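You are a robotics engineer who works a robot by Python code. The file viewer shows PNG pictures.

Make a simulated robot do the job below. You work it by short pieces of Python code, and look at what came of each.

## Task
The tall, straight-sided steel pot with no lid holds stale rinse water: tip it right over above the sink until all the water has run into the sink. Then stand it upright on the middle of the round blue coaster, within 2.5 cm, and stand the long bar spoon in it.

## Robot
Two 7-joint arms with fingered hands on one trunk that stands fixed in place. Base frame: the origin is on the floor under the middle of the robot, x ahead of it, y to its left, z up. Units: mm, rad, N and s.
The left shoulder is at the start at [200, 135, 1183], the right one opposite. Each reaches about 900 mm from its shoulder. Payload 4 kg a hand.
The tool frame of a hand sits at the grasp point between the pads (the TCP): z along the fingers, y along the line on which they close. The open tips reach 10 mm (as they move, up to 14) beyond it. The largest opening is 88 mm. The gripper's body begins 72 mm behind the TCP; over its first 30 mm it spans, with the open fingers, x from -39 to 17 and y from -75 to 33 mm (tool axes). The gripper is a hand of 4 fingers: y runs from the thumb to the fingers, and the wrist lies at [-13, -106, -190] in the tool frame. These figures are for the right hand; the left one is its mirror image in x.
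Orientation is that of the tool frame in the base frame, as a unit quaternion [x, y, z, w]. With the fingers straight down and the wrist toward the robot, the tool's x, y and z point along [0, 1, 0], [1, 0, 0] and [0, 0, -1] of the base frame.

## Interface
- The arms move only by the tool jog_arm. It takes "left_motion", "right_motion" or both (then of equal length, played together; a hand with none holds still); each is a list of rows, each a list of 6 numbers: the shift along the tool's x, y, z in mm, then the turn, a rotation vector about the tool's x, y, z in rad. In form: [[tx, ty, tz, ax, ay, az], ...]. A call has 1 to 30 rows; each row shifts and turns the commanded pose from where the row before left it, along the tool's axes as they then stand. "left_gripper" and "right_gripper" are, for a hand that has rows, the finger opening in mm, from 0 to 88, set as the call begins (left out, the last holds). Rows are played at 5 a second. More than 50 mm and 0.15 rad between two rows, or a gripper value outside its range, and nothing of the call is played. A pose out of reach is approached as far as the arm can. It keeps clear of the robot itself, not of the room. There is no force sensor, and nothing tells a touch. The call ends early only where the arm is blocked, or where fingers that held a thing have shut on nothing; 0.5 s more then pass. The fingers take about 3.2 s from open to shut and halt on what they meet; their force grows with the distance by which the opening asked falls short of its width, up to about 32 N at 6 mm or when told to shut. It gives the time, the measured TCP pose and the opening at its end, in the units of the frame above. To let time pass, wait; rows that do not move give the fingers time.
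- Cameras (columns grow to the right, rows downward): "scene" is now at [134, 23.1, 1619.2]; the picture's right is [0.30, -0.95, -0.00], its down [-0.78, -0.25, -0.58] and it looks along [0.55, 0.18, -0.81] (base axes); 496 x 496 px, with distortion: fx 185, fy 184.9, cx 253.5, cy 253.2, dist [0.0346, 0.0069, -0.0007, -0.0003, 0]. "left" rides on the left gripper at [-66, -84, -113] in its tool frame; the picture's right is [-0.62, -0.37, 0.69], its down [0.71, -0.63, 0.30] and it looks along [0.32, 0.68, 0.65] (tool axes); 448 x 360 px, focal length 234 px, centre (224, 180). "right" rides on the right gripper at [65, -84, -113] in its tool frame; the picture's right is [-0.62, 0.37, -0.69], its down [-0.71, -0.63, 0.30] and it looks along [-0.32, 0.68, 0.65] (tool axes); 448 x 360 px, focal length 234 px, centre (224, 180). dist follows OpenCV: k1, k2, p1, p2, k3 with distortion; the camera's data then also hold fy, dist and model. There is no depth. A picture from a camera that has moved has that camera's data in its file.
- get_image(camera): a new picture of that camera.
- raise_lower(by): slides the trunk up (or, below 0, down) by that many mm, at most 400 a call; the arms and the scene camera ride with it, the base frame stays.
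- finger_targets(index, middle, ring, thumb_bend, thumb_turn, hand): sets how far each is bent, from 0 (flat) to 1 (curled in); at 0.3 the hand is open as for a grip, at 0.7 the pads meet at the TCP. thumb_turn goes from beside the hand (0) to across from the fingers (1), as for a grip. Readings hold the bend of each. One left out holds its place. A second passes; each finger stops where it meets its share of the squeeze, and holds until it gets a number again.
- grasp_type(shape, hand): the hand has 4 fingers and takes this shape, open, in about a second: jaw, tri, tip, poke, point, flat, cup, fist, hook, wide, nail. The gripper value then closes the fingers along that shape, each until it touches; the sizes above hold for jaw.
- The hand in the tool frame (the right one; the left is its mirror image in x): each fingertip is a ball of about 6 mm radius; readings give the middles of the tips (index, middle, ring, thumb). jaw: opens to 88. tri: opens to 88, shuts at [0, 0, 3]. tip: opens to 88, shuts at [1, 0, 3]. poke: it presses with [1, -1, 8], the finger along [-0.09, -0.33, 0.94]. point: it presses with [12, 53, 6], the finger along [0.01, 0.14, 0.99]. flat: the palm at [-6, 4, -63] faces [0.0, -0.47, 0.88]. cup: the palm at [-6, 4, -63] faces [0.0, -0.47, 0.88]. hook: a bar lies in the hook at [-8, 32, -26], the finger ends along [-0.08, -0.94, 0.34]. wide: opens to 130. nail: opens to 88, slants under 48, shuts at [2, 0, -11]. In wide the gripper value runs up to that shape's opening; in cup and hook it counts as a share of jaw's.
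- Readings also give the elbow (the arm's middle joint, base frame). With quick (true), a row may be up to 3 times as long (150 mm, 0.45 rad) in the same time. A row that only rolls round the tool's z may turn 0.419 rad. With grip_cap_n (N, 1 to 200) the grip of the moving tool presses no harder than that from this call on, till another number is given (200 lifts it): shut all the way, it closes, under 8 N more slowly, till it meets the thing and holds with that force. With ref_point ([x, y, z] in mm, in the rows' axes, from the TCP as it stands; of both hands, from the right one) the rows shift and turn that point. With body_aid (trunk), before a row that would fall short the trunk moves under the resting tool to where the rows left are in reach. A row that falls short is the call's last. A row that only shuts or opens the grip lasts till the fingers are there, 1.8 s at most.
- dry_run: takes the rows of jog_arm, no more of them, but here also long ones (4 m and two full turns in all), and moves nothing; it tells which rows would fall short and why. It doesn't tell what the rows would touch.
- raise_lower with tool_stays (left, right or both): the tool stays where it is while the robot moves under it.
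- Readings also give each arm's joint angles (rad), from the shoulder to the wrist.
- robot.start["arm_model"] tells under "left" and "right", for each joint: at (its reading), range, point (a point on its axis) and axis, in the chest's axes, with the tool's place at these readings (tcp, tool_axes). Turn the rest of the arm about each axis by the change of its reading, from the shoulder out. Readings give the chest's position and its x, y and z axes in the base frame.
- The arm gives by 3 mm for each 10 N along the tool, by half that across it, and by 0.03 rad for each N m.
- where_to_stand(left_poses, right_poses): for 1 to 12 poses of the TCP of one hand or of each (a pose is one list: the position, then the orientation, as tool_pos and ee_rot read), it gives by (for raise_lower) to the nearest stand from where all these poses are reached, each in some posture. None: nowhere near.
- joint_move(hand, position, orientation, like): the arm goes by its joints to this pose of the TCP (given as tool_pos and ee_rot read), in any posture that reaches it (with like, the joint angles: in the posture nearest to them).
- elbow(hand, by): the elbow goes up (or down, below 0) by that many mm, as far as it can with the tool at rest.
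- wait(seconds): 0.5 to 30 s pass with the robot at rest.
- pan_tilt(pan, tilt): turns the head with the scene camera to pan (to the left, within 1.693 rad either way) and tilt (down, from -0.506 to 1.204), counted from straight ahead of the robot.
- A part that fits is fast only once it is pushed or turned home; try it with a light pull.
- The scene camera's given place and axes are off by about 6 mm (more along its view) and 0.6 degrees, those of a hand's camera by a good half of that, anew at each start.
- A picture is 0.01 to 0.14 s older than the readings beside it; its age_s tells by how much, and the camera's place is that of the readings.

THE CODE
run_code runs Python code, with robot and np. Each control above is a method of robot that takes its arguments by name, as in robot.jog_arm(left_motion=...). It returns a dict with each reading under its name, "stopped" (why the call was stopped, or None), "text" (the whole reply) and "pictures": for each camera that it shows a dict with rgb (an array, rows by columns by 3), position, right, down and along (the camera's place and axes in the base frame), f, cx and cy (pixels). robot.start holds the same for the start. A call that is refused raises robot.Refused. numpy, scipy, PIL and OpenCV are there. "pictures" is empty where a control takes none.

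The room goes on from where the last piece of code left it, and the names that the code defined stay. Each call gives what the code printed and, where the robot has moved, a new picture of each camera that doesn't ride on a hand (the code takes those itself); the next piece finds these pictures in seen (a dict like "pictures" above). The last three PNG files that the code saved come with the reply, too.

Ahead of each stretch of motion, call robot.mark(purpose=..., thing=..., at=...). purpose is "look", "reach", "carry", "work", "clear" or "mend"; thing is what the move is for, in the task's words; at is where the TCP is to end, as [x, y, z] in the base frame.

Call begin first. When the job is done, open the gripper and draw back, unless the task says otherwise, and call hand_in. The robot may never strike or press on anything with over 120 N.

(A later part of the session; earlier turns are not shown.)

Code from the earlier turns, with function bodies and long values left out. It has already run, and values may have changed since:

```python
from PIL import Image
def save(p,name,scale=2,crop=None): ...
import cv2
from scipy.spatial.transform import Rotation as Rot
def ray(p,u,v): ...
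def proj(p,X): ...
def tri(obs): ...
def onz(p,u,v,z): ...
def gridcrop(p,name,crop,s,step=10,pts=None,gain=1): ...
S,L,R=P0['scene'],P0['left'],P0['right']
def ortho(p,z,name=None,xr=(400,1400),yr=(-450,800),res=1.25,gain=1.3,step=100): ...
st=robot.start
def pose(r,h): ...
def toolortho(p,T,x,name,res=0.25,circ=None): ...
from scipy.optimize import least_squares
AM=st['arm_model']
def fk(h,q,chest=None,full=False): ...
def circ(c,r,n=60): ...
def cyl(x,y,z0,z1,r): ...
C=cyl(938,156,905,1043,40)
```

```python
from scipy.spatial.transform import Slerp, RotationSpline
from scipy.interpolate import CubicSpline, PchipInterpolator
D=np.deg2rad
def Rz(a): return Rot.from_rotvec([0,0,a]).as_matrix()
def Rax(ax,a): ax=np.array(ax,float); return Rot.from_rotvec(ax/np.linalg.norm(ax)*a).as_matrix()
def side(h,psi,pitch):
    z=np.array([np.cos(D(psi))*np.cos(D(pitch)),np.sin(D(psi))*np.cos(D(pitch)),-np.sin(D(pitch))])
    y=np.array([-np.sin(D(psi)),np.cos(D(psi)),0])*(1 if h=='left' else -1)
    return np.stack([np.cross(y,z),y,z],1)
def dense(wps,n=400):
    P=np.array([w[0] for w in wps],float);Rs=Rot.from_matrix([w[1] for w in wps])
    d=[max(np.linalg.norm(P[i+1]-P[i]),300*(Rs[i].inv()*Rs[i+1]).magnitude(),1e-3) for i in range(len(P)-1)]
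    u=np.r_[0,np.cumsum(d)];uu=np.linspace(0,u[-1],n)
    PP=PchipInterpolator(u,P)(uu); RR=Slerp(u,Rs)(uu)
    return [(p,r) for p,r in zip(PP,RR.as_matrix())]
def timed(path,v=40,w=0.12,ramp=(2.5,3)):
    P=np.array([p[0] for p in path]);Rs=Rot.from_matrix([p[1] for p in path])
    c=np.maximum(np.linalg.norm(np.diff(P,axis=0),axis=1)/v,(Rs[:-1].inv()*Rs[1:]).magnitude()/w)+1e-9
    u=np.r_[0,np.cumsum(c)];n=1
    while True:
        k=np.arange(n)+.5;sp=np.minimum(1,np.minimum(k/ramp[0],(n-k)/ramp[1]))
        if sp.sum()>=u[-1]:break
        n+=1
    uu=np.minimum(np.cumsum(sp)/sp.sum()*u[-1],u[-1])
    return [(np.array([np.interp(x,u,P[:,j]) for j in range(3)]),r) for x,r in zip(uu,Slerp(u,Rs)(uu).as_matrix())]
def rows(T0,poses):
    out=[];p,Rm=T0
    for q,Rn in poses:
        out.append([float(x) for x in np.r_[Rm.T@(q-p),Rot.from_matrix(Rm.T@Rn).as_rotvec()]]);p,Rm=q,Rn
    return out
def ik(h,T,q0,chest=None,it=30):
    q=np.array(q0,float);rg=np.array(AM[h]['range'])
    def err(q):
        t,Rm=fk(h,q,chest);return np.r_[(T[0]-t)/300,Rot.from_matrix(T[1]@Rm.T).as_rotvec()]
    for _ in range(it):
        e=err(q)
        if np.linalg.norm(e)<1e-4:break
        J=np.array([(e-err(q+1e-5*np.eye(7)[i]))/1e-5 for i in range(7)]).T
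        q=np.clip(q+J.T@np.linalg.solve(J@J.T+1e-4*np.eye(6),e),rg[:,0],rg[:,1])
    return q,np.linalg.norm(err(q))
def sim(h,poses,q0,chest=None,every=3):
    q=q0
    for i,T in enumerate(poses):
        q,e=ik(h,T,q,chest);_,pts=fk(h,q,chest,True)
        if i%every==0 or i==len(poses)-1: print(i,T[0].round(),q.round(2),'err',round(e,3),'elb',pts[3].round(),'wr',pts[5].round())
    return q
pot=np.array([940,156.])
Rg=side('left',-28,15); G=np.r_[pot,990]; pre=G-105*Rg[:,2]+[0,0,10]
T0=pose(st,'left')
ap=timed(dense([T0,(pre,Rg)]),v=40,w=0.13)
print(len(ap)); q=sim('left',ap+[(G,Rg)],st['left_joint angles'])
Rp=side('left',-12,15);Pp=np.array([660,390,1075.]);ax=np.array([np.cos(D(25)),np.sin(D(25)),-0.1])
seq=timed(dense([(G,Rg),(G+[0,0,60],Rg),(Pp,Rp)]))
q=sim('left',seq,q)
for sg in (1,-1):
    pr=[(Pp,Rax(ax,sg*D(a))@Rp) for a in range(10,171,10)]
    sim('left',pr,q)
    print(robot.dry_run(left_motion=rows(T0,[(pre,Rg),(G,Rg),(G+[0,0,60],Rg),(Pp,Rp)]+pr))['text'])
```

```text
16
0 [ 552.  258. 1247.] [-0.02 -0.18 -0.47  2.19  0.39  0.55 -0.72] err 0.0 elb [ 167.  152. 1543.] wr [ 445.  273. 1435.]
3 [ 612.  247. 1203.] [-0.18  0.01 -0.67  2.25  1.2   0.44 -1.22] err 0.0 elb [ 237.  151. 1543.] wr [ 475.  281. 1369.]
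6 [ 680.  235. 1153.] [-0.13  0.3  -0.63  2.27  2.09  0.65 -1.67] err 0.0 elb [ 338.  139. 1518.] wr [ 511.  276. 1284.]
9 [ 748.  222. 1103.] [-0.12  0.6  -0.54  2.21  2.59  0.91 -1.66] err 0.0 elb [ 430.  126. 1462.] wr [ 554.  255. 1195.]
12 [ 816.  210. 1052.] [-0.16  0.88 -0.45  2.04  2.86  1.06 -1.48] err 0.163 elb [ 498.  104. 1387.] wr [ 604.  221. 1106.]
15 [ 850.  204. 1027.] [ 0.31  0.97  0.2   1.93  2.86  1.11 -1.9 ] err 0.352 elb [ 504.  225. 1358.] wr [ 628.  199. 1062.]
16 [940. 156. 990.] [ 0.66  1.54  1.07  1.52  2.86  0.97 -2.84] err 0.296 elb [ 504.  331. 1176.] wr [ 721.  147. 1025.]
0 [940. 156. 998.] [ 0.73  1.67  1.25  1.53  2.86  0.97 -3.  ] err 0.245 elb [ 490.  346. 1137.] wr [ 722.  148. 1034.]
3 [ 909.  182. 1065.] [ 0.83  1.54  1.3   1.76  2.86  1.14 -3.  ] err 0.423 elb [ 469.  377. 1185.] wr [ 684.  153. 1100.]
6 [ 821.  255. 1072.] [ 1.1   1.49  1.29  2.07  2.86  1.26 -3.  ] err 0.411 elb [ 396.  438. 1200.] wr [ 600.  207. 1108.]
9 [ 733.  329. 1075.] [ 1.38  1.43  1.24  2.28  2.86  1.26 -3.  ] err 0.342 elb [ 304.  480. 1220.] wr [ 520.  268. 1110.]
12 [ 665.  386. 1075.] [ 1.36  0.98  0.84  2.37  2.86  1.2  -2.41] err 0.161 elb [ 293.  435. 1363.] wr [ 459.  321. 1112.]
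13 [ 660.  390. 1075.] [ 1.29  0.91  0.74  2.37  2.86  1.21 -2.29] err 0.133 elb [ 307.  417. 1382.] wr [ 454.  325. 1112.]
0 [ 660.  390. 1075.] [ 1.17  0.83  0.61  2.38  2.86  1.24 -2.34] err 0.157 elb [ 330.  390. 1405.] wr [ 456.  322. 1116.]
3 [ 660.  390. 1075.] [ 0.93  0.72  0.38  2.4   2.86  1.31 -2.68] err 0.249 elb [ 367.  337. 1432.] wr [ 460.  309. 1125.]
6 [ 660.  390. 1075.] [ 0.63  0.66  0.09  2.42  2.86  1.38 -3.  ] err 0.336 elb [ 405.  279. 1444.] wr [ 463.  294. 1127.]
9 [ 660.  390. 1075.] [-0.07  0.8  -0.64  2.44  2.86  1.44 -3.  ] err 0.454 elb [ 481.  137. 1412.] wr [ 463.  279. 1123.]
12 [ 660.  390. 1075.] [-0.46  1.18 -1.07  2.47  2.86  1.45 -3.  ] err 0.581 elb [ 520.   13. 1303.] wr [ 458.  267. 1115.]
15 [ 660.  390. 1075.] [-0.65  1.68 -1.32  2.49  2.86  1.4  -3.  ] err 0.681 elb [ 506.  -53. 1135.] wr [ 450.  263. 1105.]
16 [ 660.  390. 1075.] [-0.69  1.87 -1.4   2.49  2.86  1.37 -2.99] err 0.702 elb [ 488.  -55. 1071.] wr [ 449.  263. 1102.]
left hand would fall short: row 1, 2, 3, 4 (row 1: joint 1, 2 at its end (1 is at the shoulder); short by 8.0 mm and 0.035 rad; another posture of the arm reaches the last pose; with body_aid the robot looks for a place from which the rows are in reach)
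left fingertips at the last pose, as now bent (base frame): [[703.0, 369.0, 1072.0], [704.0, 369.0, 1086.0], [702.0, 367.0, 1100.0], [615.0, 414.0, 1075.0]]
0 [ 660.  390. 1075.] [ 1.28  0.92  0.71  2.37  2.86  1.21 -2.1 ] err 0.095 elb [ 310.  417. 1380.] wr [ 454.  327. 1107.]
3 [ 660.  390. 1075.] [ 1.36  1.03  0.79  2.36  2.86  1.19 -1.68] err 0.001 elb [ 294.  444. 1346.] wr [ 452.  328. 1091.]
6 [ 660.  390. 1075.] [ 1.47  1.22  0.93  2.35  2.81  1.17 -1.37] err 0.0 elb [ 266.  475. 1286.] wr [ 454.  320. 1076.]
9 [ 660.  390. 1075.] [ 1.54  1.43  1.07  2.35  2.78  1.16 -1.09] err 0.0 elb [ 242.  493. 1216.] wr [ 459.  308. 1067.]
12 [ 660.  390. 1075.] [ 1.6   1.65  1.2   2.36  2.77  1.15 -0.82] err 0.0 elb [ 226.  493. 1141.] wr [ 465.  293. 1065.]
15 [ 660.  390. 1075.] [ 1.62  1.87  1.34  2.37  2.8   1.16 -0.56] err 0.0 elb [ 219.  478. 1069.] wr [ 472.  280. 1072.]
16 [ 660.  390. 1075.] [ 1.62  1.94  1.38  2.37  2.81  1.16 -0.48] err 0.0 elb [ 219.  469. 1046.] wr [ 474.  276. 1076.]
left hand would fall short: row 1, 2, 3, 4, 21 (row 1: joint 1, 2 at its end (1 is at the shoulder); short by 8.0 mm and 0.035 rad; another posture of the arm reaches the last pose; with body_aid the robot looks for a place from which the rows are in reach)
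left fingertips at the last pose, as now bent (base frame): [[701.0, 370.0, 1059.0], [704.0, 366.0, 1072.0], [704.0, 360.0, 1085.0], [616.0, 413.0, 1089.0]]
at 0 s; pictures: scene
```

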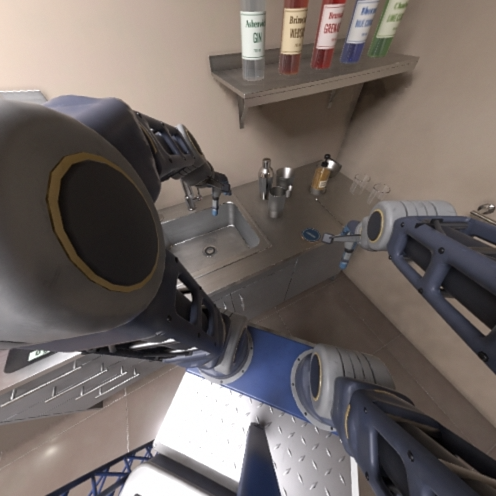

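```python
def swivel(h,q,chest=None):
    _,p=fk(h,q,chest,True);a=p[5]-p[1];a/=np.linalg.norm(a);up=np.array([0,0,1.])-a[2]*a;up/=np.linalg.norm(up)
    out=np.cross(up,a)*(1 if h=='left' else -1);e=p[3]-p[1];return np.arctan2(e@out,e@up)
def iks(h,T,sw,q0,chest=None):
    rg=np.array(AM[h]['range'])
    def f(q):
        t,Rm=fk(h,q,chest);return np.r_[(T[0]-t)/100,3*Rot.from_matrix(T[1]@Rm.T).as_rotvec(),0.2*(swivel(h,q,chest)-D(sw))]
    r=least_squares(f,np.clip(q0,rg[:,0]+1e-3,rg[:,1]-1e-3),bounds=(rg[:,0],rg[:,1]));return r.x,np.linalg.norm(r.fun[:6])
print([np.rad2deg(swivel(h,st[h+'_joint angles'])) for h in ('left','right')])
Rc=side('left',-55,15);Cc=np.array([826,-59,997.])
for sw in (0,25,50):
    q=[0,0.9,0,1.9,0,-1,1.6];print('sw',sw)
    for nm,T in [('pre',(pre,Rg)),('G',(G,Rg)),('P0',(Pp,Rp)),('P80',(Pp,Rax(ax,D(80))@Rp)),('P165',(Pp,Rax(ax,D(165))@Rp)),('P80',(Pp,Rax(ax,D(80))@Rp)),('C',(Cc,Rc))]:
        q,e=iks('left',T,sw,q);_,p=fk('left',q,None,True);print(nm,q.round(2),round(e,3),p[3].round(),p[5].round())
q1,_=iks('left',(pre,Rg),20,[0,0.9,0,1.9,0,-1,1.6]);q0=np.array(st['left_joint angles'])
for s in np.linspace(0,1,9):
    T,p=fk('left',q0+s*(q1-q0),None,True);print(T[0].round(),T[1][:,2].round(2),p[3].round(),p[5].round())
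gridcrop(S,'s.png',(150,140,280,280),7,gain=1.3)
```

```text
[np.float64(6.9163981130073395), np.float64(0.21828310662782519)]
sw 0
pre [ 0.14  0.96  0.    1.9   0.03 -1.08  1.4 ] 0.0 [ 512.  180. 1361.] [ 636.  198. 1064.]
G [ 0.03  1.16  0.    1.5   0.18 -0.89  1.32] 0.0 [ 545.  145. 1293.] [ 726.  150. 1027.]
P0 [ 0.64  0.72 -0.    2.37 -0.19 -1.31  1.42] 0.0 [ 413.  293. 1429.] [ 456.  325. 1112.]
P80 [ 0.52  0.67 -0.    2.39  0.03 -1.39  0.  ] 0.0 [ 419.  260. 1442.] [ 473.  291. 1126.]
P165 [ 0.46  0.79 -0.    2.38 -0.01 -1.61 -1.47] 0.0 [ 454.  259. 1409.] [ 478.  271. 1089.]
P80 [ 0.52  0.67 -0.    2.39  0.03 -1.39  0.  ] 0.0 [ 419.  260. 1442.] [ 473.  291. 1126.]
C [-0.23  1.04  0.    1.86 -0.07 -1.11  1.43] 0.0 [ 520.   59. 1335.] [ 632.   33. 1034.]
sw 25
pre [ 0.53  1.04  0.49  1.9   0.   -1.09  0.98] 0.0 [ 491.  285. 1338.] [ 636.  198. 1064.]
G [ 0.32  1.22  0.45  1.5   0.12 -0.93  0.93] 0.0 [ 537.  231. 1275.] [ 726.  150. 1027.]
P0 [ 1.16  0.83  0.59  2.37 -0.18 -1.23  0.99] 0.0 [ 332.  391. 1402.] [ 456.  325. 1112.]
P80 [ 1.07  0.79  0.62  2.39 -0.01 -1.39 -0.42] 0.0 [ 352.  368. 1414.] [ 473.  291. 1126.]
P165 [ 0.95  0.9   0.54  2.38 -0.13 -1.58 -1.89] 0.0 [ 391.  369. 1382.] [ 478.  271. 1089.]
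P80 [ 1.07  0.79  0.62  2.39 -0.01 -1.39 -0.42] 0.0 [ 352.  368. 1414.] [ 473.  291. 1126.]
C [ 0.13  1.11  0.46  1.85 -0.12 -1.08  1.02] 0.0 [ 537.  163. 1312.] [ 632.   33. 1034.]
sw 50
pre [ 0.81  1.25  0.89  1.9  -0.03 -1.08  0.56] 0.0 [ 461.  369. 1273.] [ 636.  198. 1064.]
G [ 0.56  1.39  0.84  1.5   0.04 -0.96  0.55] 0.0 [ 520.  300. 1223.] [ 726.  150. 1027.]
P0 [ 1.49  1.11  0.99  2.37 -0.13 -1.17  0.54] 0.0 [ 258.  462. 1325.] [ 456.  325. 1112.]
P80 [ 1.39  1.08  1.03  2.39 -0.04 -1.38 -0.85] 0.0 [ 289.  450. 1337.] [ 473.  291. 1126.]
P165 [ 1.28  1.16  0.93  2.38 -0.24 -1.5  -2.3 ] 0.0 [ 325.  451. 1307.] [ 478.  271. 1089.]
P80 [ 1.39  1.08  1.03  2.39 -0.04 -1.38 -0.85] 0.0 [ 289.  450. 1337.] [ 473.  291. 1126.]
C [ 0.41  1.32  0.85  1.85 -0.15 -1.03  0.6 ] 0.0 [ 536.  251. 1250.] [ 632.   33. 1034.]
[ 546.  258. 1250.] [-0.  0. -1.] [ 160.  151. 1542.] [ 440.  271. 1440.]
[ 601.  271. 1228.] [ 0.04  0.03 -1.  ] [ 215.  148. 1544.] [ 487.  258. 1412.]
[ 656.  276. 1200.] [ 0.12  0.03 -0.99] [ 270.  151. 1538.] [ 529.  248. 1374.]
[ 708.  273. 1167.] [ 0.23 -0.   -0.97] [ 322.  160. 1523.] [ 566.  241. 1329.]
[ 754.  263. 1131.] [ 0.35 -0.08 -0.93] [ 370.  175. 1500.] [ 595.  234. 1277.]
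[ 792.  247. 1096.] [ 0.49 -0.19 -0.85] [ 413.  194. 1470.] [ 616.  227. 1222.]
[ 821.  229. 1066.] [ 0.63 -0.31 -0.72] [ 448.  216. 1433.] [ 629.  219. 1167.]
[ 841.  213. 1042.] [ 0.75 -0.41 -0.52] [ 476.  240. 1392.] [ 635.  209. 1114.]
[ 850.  204. 1027.] [ 0.85 -0.45 -0.26] [ 496.  265. 1346.] [ 636.  198. 1064.]
at 0 s; pictures: s.png
```

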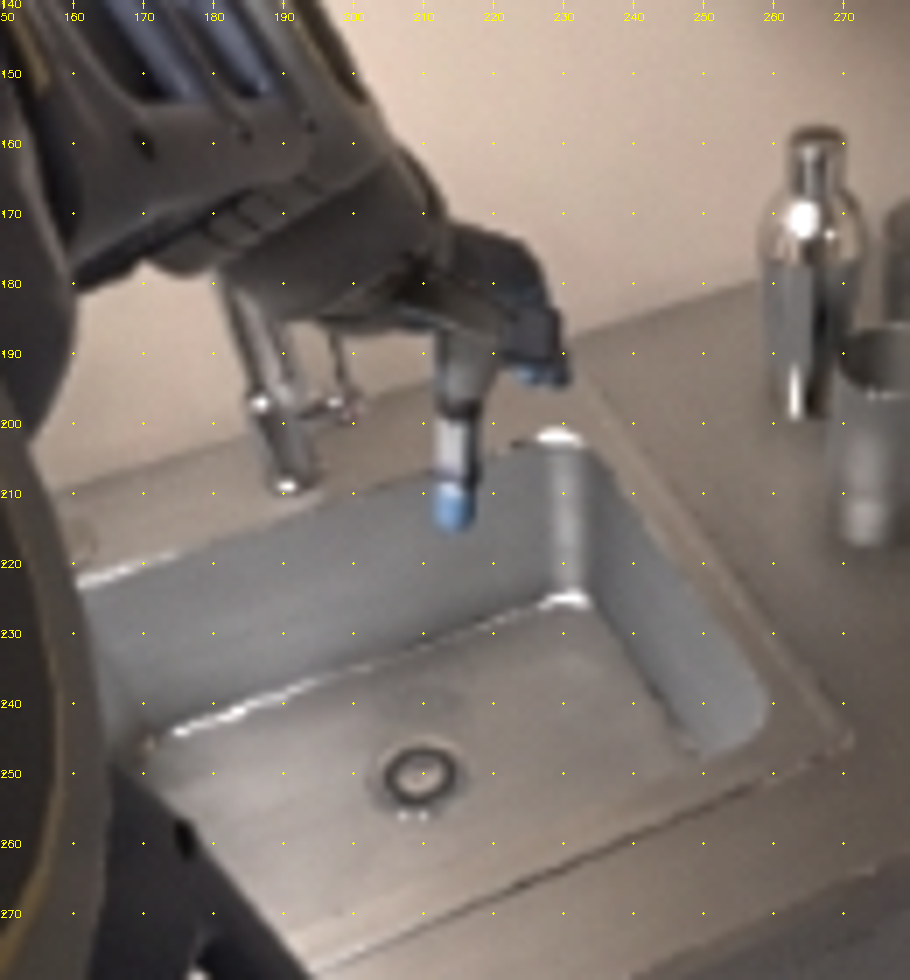

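```python
def quat(Rm): return [float(x) for x in Rot.from_matrix(Rm).as_quat()]
def fl(a): return [float(x) for x in a]
def pic(c): return robot.get_image(camera=c)['pictures'][c]
pre=G-110*Rg[:,2]+[0,0,8]
q1,_=iks('left',(pre,Rg),20,[0,0.9,0,1.9,0,-1,1.6])
robot.mark(purpose='reach',thing='tall straight-sided steel pot',at=fl(G))
r=robot.grasp_type(shape='wide',hand='left')
r=robot.joint_move(hand='left',position=fl(pre),orientation=quat(Rg),like=fl(q1))
print(r['text']);last=r
L1=pic('left');S1=pic('scene')
C=cyl(940,156,903,1045,42)
gridcrop(L1,'l.png',(0,0,448,360),3,step=20,pts=C,gain=1.2)
```

```text
time: 4.8
left_tool_pos: [845.6, 206.3, 1026.1]
left_ee_rot: [0.194, 0.769, -0.146, 0.591]
left_gripper_width: 129.6
left_shape: wide
left_bend: [0.13, 0.15, 0.12, 0.0, 1.0]
left_fingertips: [[-4.9, 70.8, -11.9], [9.4, 71.1, -11.2], [23.0, 71.1, -15.3], [-0.3, -70.5, -12.6]]
left_joint angles: [0.478, 1.007, 0.412, 1.923, -0.002, -1.101, 1.058]
left_elbow: [494.6, 270.3, 1347.4]
right_tool_pos: [482.9, -106.0, 1233.9]
right_ee_rot: [0.707, 0.707, 0.0, -0.001]
right_gripper_width: 87.6
right_shape: jaw
right_bend: [0.3, 0.3, 0.3, 0.3, 0.97]
right_fingertips: [[5.3, 49.5, 2.1], [-8.3, 49.6, 3.2], [-22.7, 49.7, 0.1], [-0.1, -50.2, 1.2]]
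right_joint angles: [-0.099, -0.471, -0.005, 2.464, -0.122, 0.51, 0.18]
right_elbow: [66.9, -149.3, 1520.7]
trunk travel left (down, up): [-638.0, 132.0]
chest position: [201.5, -0.2, 1182.0]
chest axes: [[1.0, 0.0, -0.0013], [0.0, 1.0, -0.0001], [0.0013, 0.0001, 1.0]]
head pan, tilt: [0.305, 0.949]
at 5 s; pictures: scene, l.png
```

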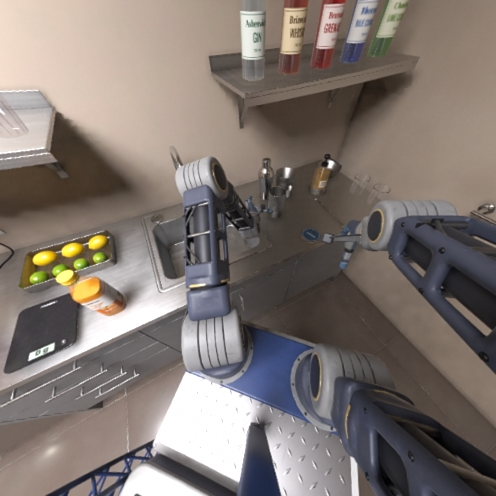

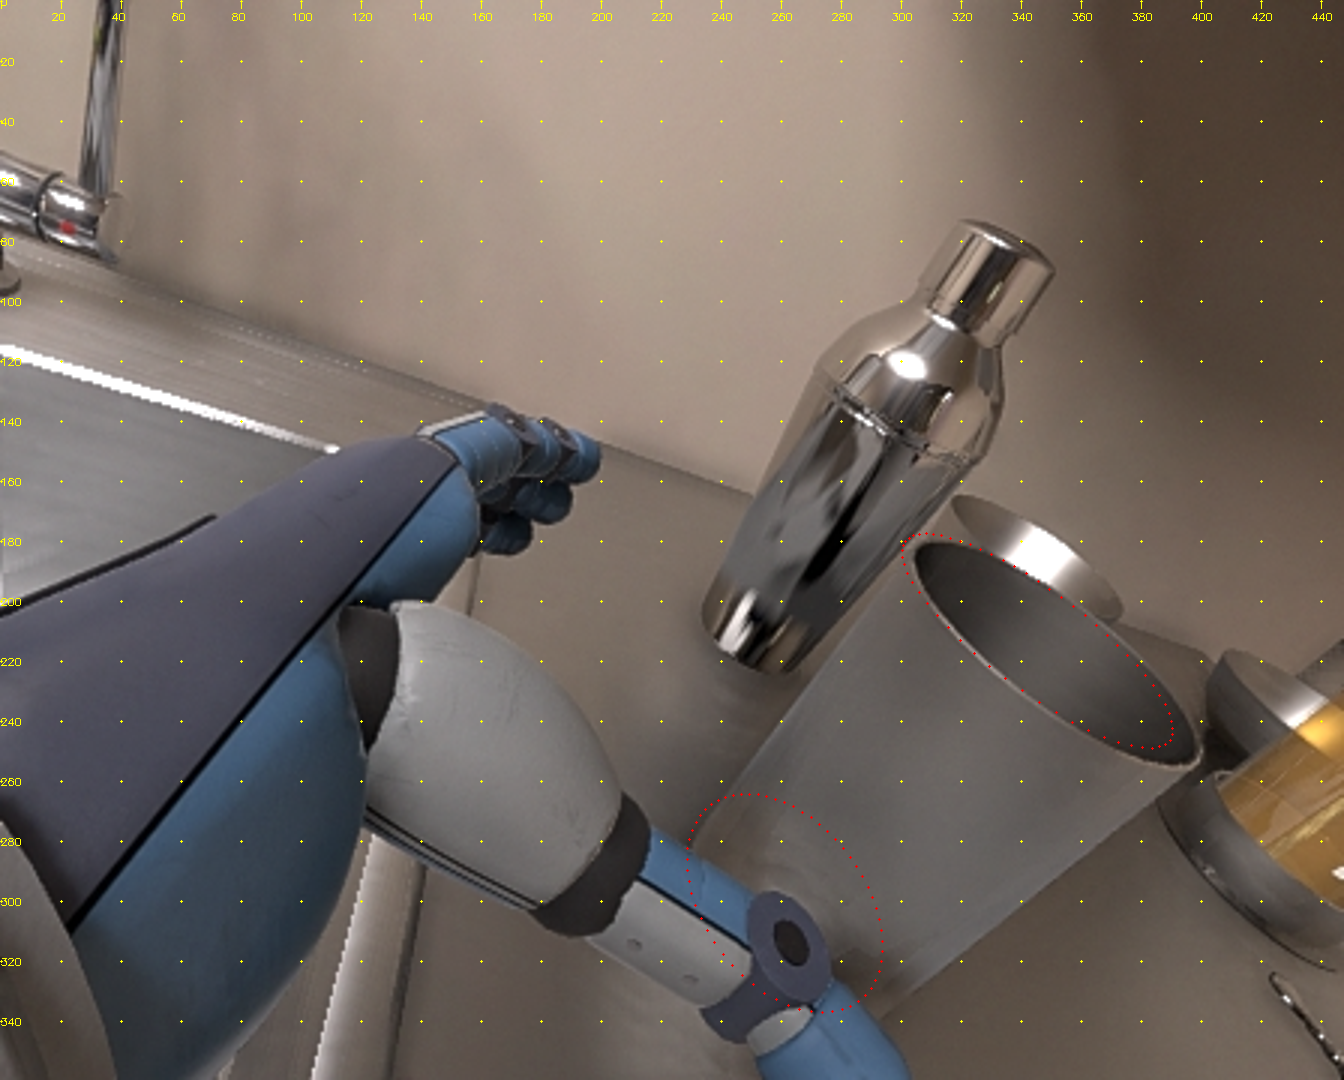

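```python
from scipy.spatial import ConvexHull
def polyd(poly,pts):
    a=poly;b=np.roll(poly,-1,0);out=[]
    for p in np.atleast_2d(pts):
        t=np.clip(((p-a)*(b-a)).sum(1)/((b-a)**2).sum(1),0,1);d=np.linalg.norm(a+t[:,None]*(b-a)-p,axis=1).min()
        out.append(d*(1 if cv2.pointPolygonTest(poly.astype(np.float32),(float(p[0]),float(p[1])),False)<0 else -1))
    return np.array(out)
rim1=np.array([(905,555),(930,540),(985,552),(1050,586),(1120,636),(1180,700),(1202,750),(1180,769),(1100,744),(1020,697),(950,637),(912,585)])/3-.5
sil1=np.array([(860,611),(800,697),(740,782),(1100,843),(1000,922),(920,985)])/3-.5
rim0=np.array([(148,400),(165,470),(230,492),(330,452),(420,350),(463,230),(445,155),(390,139),(280,185),(190,280)])/10-.5+[225,45]
sil0=np.array([(560,290),(690,440),(300,585),(450,703),(570,775),(680,748),(775,570),(755,660)])/10-.5+[225,45]
def f(x):
    out=[]
    for p,rim,sil in [(L1,rim1,sil1),(L,rim0,sil0)]:
        top=proj(p,circ((x[0],x[1],x[3]),x[4],120));bot=proj(p,circ((x[0],x[1],x[2]),x[5],120));al=np.vstack([top,bot])
        out+=list(polyd(top,rim))+list(polyd(al[ConvexHull(al).vertices],sil))
    return np.array(out)
s=least_squares(f,[940,156,903,1045,42,42]);print(s.x.round(1),s.fun.round(1))
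print('spoon tip',tri([(L,297.5,22.5),(L1,423.5,324.5)]))
print('shaker top',tri([(L,185.5,72.5),(L1,336,82)]))
print('lever hub',tri([(S,199,197.5),(L1,30,74)]))
C=cyl(*s.x[:5])
gridcrop(L1,'l.png',(220,160,448,360),5,step=20,pts=C,gain=1.2)
gridcrop(S1,'s.png',(130,130,300,310),6,gain=1.3)
```

```text
[ 930.4  152.8  911.7 1048.4   43.1   41.8] [ 0.1 -1.6 -0.7 -0.1  0.8  0.8  0.5 -0.7 -0.8  0.4  1.1  0.8 -0.3 -1.2
 -1.9  1.   1.3  1.5  1.8  2.   1.   0.3 -0.7 -2.  -2.7 -1.6  0.1  1.3
 -2.7 -2.5  1.9  1.2  0.6  1.  -1.6 -0.1]
spoon tip (array([1117.2,  -38.7,  917.4]), [3.1, 3.1])
shaker top (array([1062.2,  250.9, 1129.4]), [1.7, 1.7])
lever hub (array([864.3, 572.9, 956.8]), [5.4, 5.4])
at 5 s; pictures: l.png, s.png
```

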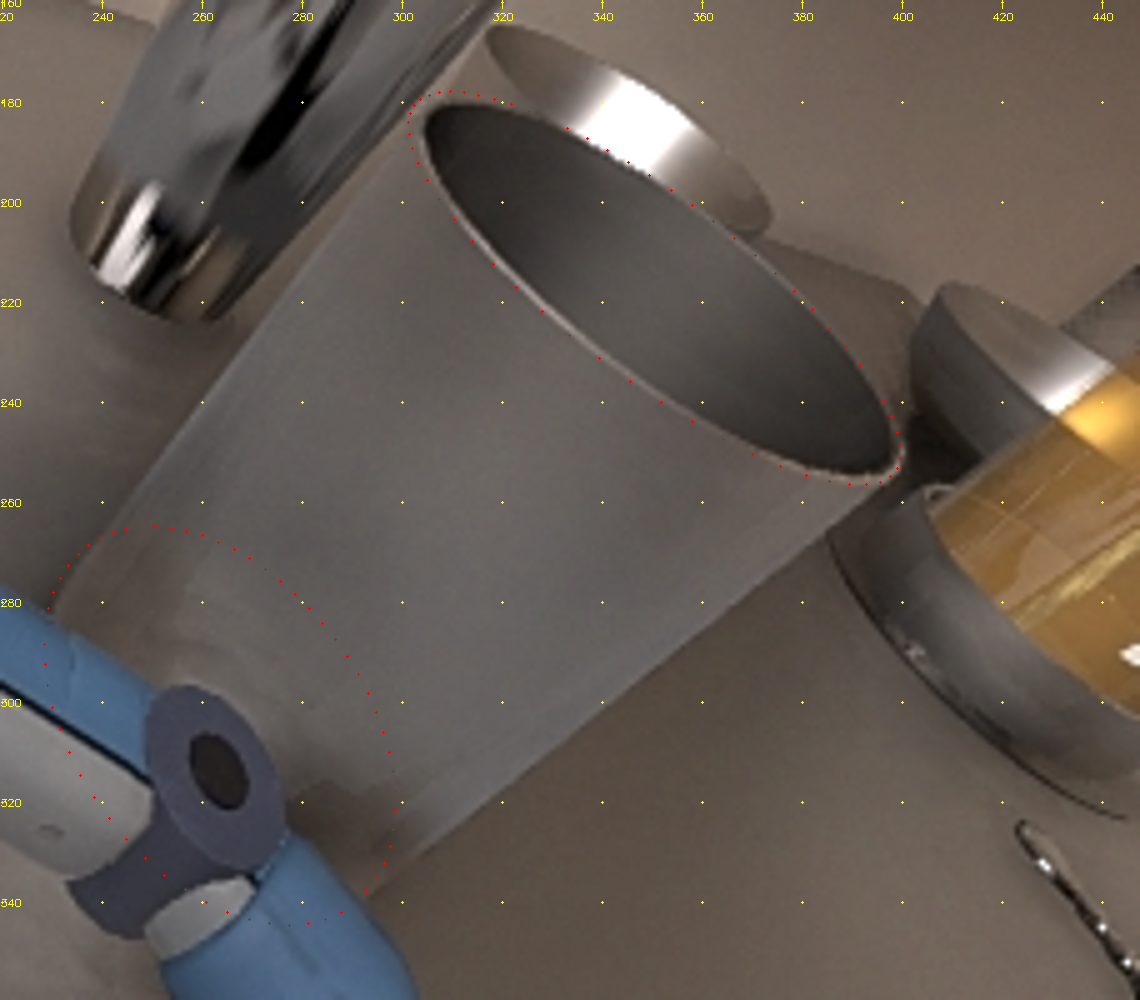

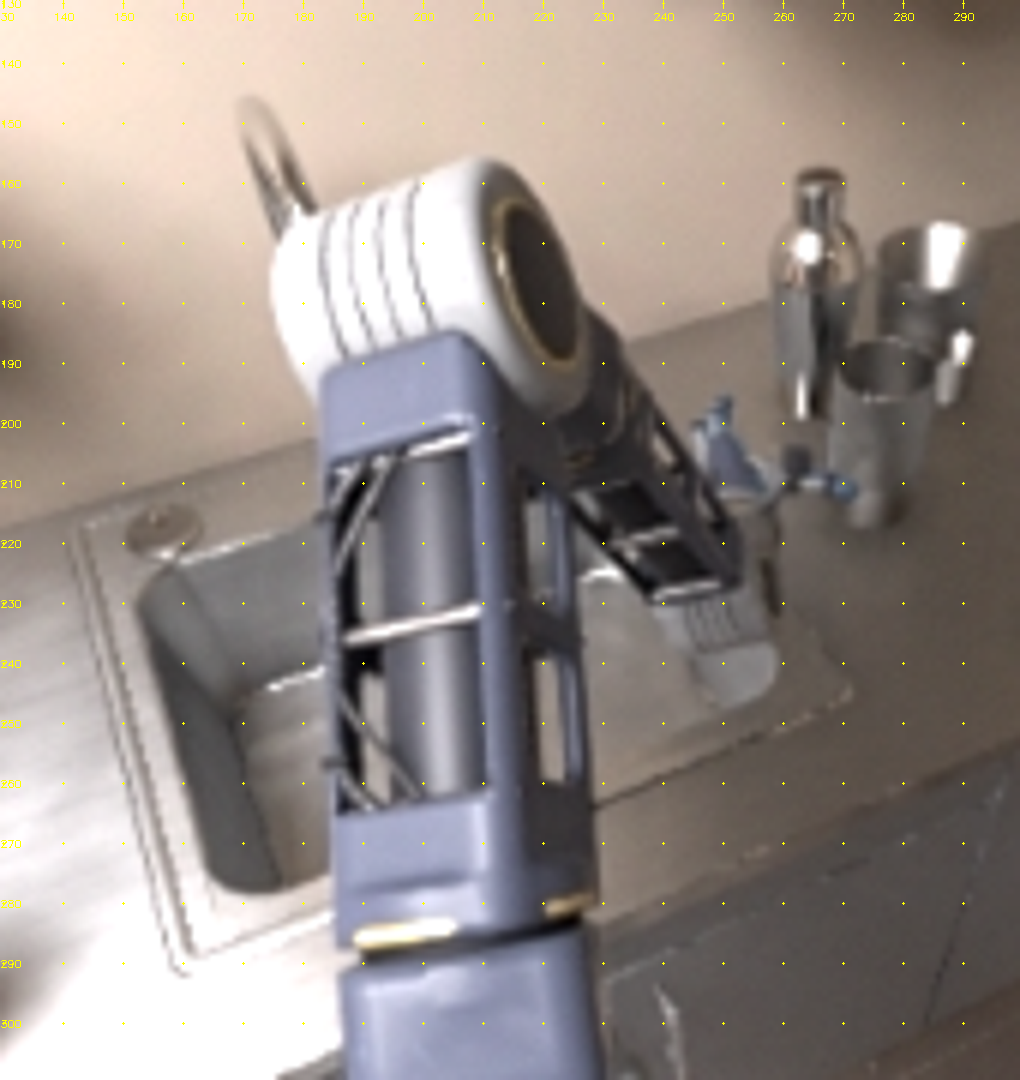

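```python
def brief(r,h):
    print('t',r['time'],'stopped',r['stopped'])
    for k in ['tool_pos','ee_rot','gripper_width','bend','fingertips','joint angles','elbow']: print(' ',k,r[h+'_'+k])
    print('  chest',r['chest position'])
def go(h,poses,grip=None,T0=None,pad=0,**kw):
    global last
    rw=rows(T0 or pose(last,h),poses)+[[0.]*6]*pad
    for i in range(0,len(rw),30):
        a={h+'_motion':rw[i:i+30]}
        if grip is not None: a[h+'_gripper']=grip
        last=robot.jog_arm(**a,**kw)
        if last['stopped']: print(last['text']);break
    brief(last,h);return last
pot=np.array([930.5,153.])
G=np.r_[pot,994]+8*Rg[:,2]
ps=timed(dense([pose(last,'left'),(G,Rg)]),v=25)
print(robot.dry_run(left_motion=rows(pose(last,'left'),ps))['text'])
go('left',ps)
L2=pic('left');gridcrop(L2,'l.png',(0,0,448,360),2,step=20,pts=C,gain=1.2)
```

```text
every row is in reach
left fingertips at the last pose, as now bent (base frame): [[962.0, 217.0, 1000.0], [960.0, 218.0, 986.0], [953.0, 221.0, 973.0], [893.0, 92.0, 996.0]]
t 6.6 stopped None
  tool_pos [935.9, 149.8, 991.7]
  ee_rot [0.188, 0.77, -0.151, 0.59]
  gripper_width 129.6
  bend [0.13, 0.15, 0.12, 0.0, 1.0]
  fingertips [[-4.9, 70.8, -11.9], [9.4, 71.1, -11.2], [23.0, 71.1, -15.3], [-0.3, -70.5, -12.6]]
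  joint angles [0.298, 1.201, 0.422, 1.527, 0.14, -0.948, 0.96]
  elbow [535.0, 222.4, 1284.2]
  chest [201.6, -0.3, 1182.0]
at 7 s; pictures: scene, l.png
```

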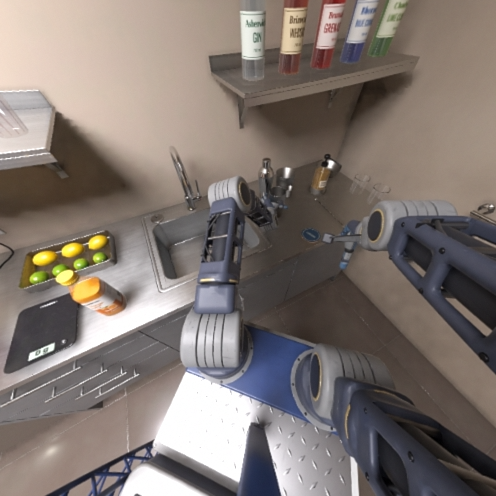

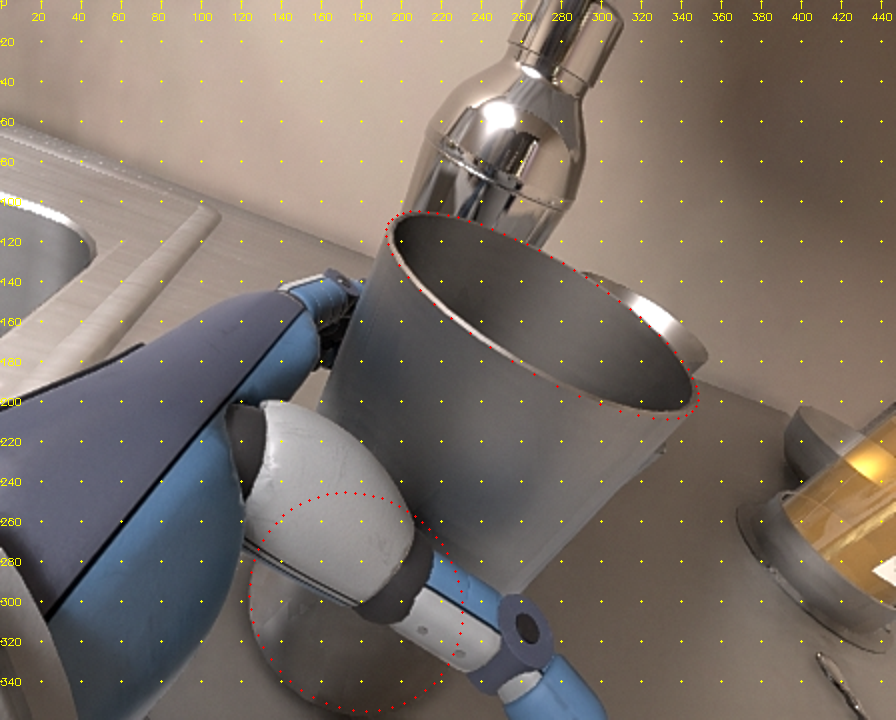

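```python
last=robot.jog_arm(left_motion=[[0.]*6],left_gripper=0);brief(last,'left')
L3=pic('left');gridcrop(L3,'l.png',(0,0,448,360),2,step=20,pts=C,gain=1.2)
S3=pic('scene');gridcrop(S3,'s.png',(130,130,300,310),6,gain=1.3)
```

```text
t 9.3 stopped None
  tool_pos [937.9, 150.4, 992.5]
  ee_rot [0.189, 0.768, -0.147, 0.594]
  gripper_width 75.4
  bend [0.34, 0.38, 0.38, 0.36, 0.98]
  fingertips [[-5.0, 44.4, 3.2], [9.2, 40.4, 3.8], [22.7, 41.6, 1.1], [-0.7, -50.2, 1.6]]
  joint angles [0.297, 1.204, 0.421, 1.522, 0.136, -0.953, 0.96]
  elbow [538.8, 223.8, 1282.0]
  chest [202.1, 0.3, 1182.9]
at 9 s; pictures: scene, l.png, s.png
```

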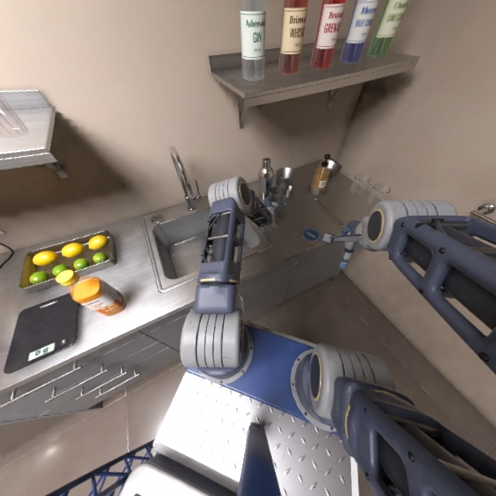

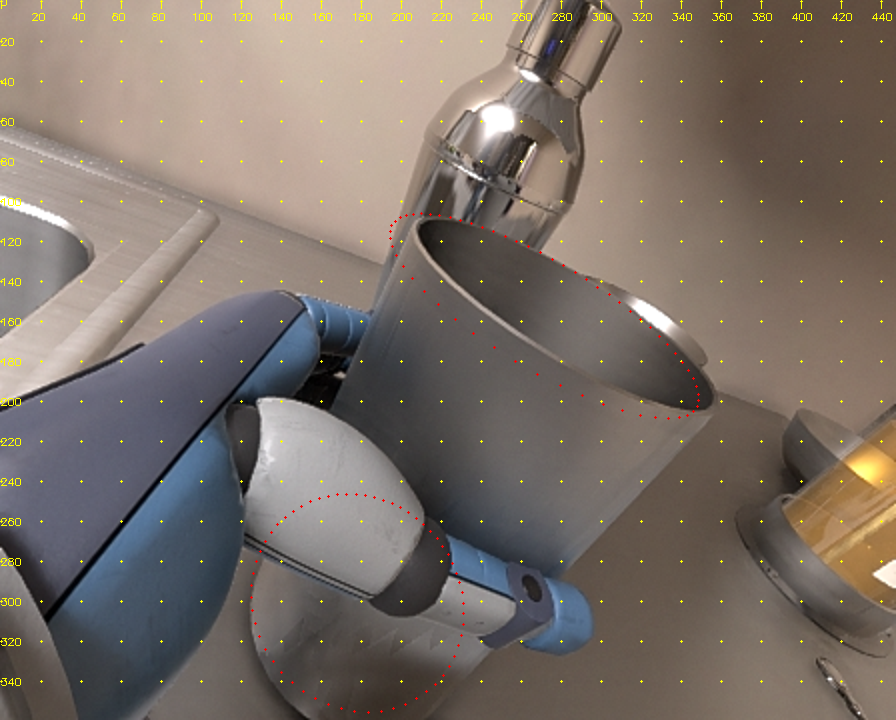

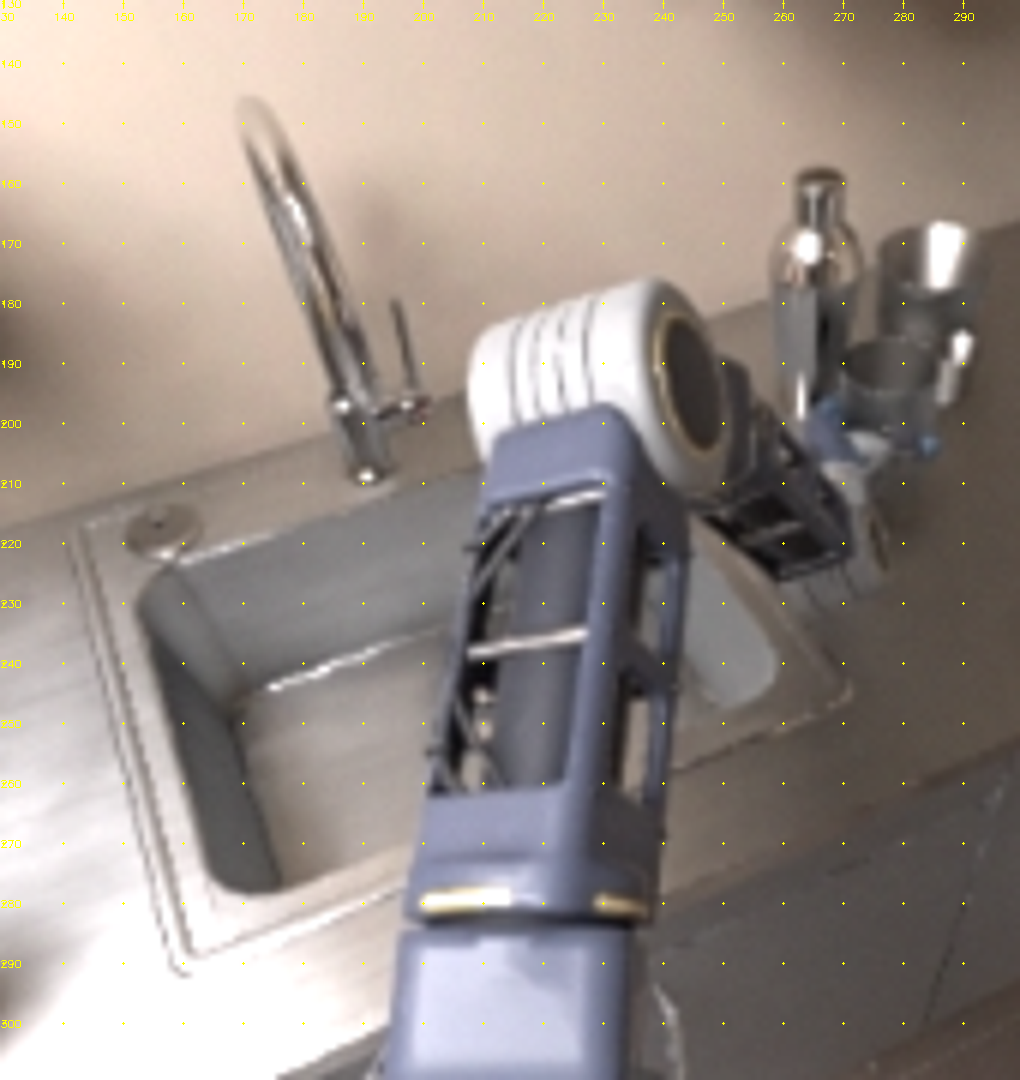

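```python
def cyl2(c,a,H=137,r=42.5,n=90):
    a=a/np.linalg.norm(a);e=np.cross(a,[0.3,1,0.1]);e/=np.linalg.norm(e);g=np.cross(a,e);t=np.linspace(0,2*np.pi,n,endpoint=False)
    o=r*(np.cos(t)[:,None]*e+np.sin(t)[:,None]*g);return c+a*H/2+o,c-a*H/2+o
def fitpot(p,rim,sil,c0,a0=(0,0,1),H=137,r=42.5):
    a0=np.array(a0,float);e=np.cross(a0,[0,1,0.]);e/=np.linalg.norm(e);g=np.cross(a0,e)
    def f(x):
        top,bot=cyl2(x[:3],a0+x[3]*e+x[4]*g,H,r);top=proj(p,top);al=np.vstack([top,proj(p,bot)])
        return np.r_[polyd(top,rim),polyd(al[ConvexHull(al).vertices],sil)]
    s=least_squares(f,np.r_[c0,0,0],x_scale=[1,1,1,.01,.01]);a=a0+s.x[3]*e+s.x[4]*g
    print('rms',np.sqrt((s.fun**2).mean()).round(2));return s.x[:3],a/np.linalg.norm(a)
rim=np.array([(414,232),(425,216),(455,215),(520,235),(590,275),(660,330),(710,385),(713,409),(690,413),(630,398),(560,362),(490,318),(435,270)])/2-.5
sil=np.array([(385,295),(355,360),(335,402),(257,580),(251,625),(265,685),(290,717),(680,450),(630,507),(575,568),(470,672),(420,718)])/2-.5
c,a=fitpot(L3,rim,sil,[930,153,980]);print(c,a)
t,Rm=pose(last,'left');print('in tool',Rm.T@(c-t),Rm.T@a)
r=robot.get_image(camera='left');L4=r['pictures']['left'];print(r['text'][:600])
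gridcrop(L4,'l.png',(110,90,380,360),4,step=20,pts=np.vstack(cyl2(c,a)),gain=1.4)
nv=np.array([.733,.680,0]);av=np.array([.680,-.733,0])
for nm,uv in [('tapbase',(190,207)),('sinkFL',(166,277)),('sinkFR',(256,246)),('sinkBL',(154,225)),('sinkBR',(231,201)),('edge1',(230,284)),('edge2',(299,254))]:
    X=onz(S3,*uv,910);print(nm,X.round(),round(X@nv),round(X@av))
for uv in [(171,147),(180,178),(186,197)]:
    o,d=ray(S3,*uv)
    print(uv,[(n,(o+d*(n-o@nv)/(d@nv)).round()) for n in (760,820,880,940)])
```

```text
rms 1.93
[927.03859414 147.74890909 982.59708537] [0.04832935 0.01228628 0.99875589]
in tool [11.69974352 -7.38458853 -5.62583258] [-0.97610584  0.03208955 -0.2149131 ]
taken
tapbase [816. 617. 910.] 1017 103
sinkFL [385. 495. 910.] 619 -101
sinkFR [662. 177. 910.] 605 320
sinkBL [633. 725. 910.] 957 -101
sinkBR [936. 415. 910.] 968 332
edge1 [436. 222. 910.] 470 134
edge2 [677. -29. 910.] 476 481
(171, 147) [(760, array([ 627.,  441., 1340.])), (820, array([ 673.,  480., 1314.])), (880, array([ 719.,  519., 1288.])), (940, array([ 765.,  558., 1262.]))]
(180, 178) [(760, array([ 623.,  446., 1240.])), (820, array([ 668.,  486., 1204.])), (880, array([ 714.,  525., 1169.])), (940, array([ 759.,  564., 1134.]))]
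(186, 197) [(760, array([ 621.,  448., 1161.])), (820, array([ 666.,  488., 1119.])), (880, array([ 711.,  528., 1076.])), (940, array([ 756.,  567., 1034.]))]
at 9 s; pictures: l.png
```

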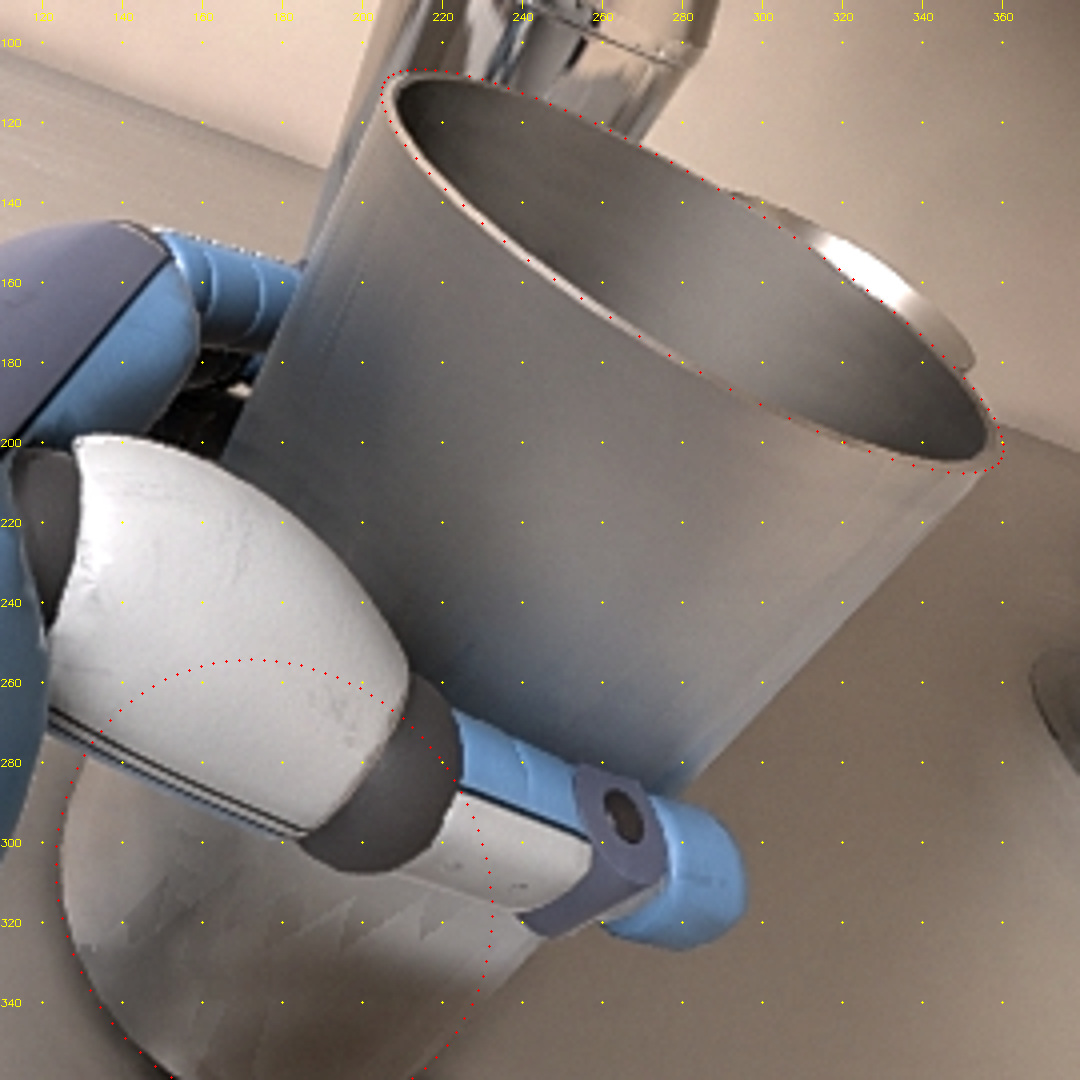

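```python
Tg=pose(last,'left')
c_t,a_t=Tg[1].T@(c-Tg[0]),Tg[1].T@a
Pp=735*nv+160*av+[0,0,1045];Rp=side('left',-8,14)
ps=timed(dense([Tg,(Tg[0]+[-6,4,38],Tg[1]),(Tg[0]+[-50,40,54],side('left',-25,14)),(Pp,Rp)]),v=28,ramp=(4,5))
print(len(ps),Pp,robot.dry_run(left_motion=rows(Tg,ps))['text'])
robot.mark(purpose='carry',thing='tall straight-sided steel pot, to above the sink',at=fl(Pp))
go('left',ps)
t,Rm=pose(last,'left')
L5=pic('left');gridcrop(L5,'l.png',(0,0,448,360),2,step=20,pts=np.vstack(cyl2(t+Rm@c_t,Rm@a_t)),gain=1.2)
S5=pic('scene');gridcrop(S5,'s.png',(130,130,300,310),6,gain=1.3)
```

```text
20 [ 647.555  382.52  1045.   ] every row is in reach
left fingertips at the last pose, as now bent (base frame): [[659.0, 426.0, 1052.0], [656.0, 422.0, 1038.0], [650.0, 424.0, 1025.0], [643.0, 332.0, 1048.0]]
t 13.7 stopped None
  tool_pos [649.5, 381.2, 1047.2]
  ee_rot [0.056, 0.789, -0.045, 0.61]
  gripper_width 74.6
  bend [0.35, 0.39, 0.38, 0.37, 0.98]
  fingertips [[-5.7, 43.9, 4.2], [9.7, 40.0, 4.1], [23.8, 40.9, 0.0], [0.2, -50.7, 0.8]]
  joint angles [0.833, 0.826, 0.251, 2.409, -0.103, -1.419, 1.223]
  elbow [401.4, 341.9, 1398.7]
  chest [201.8, 0.6, 1182.9]
at 14 s; pictures: scene, l.png, s.png
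```

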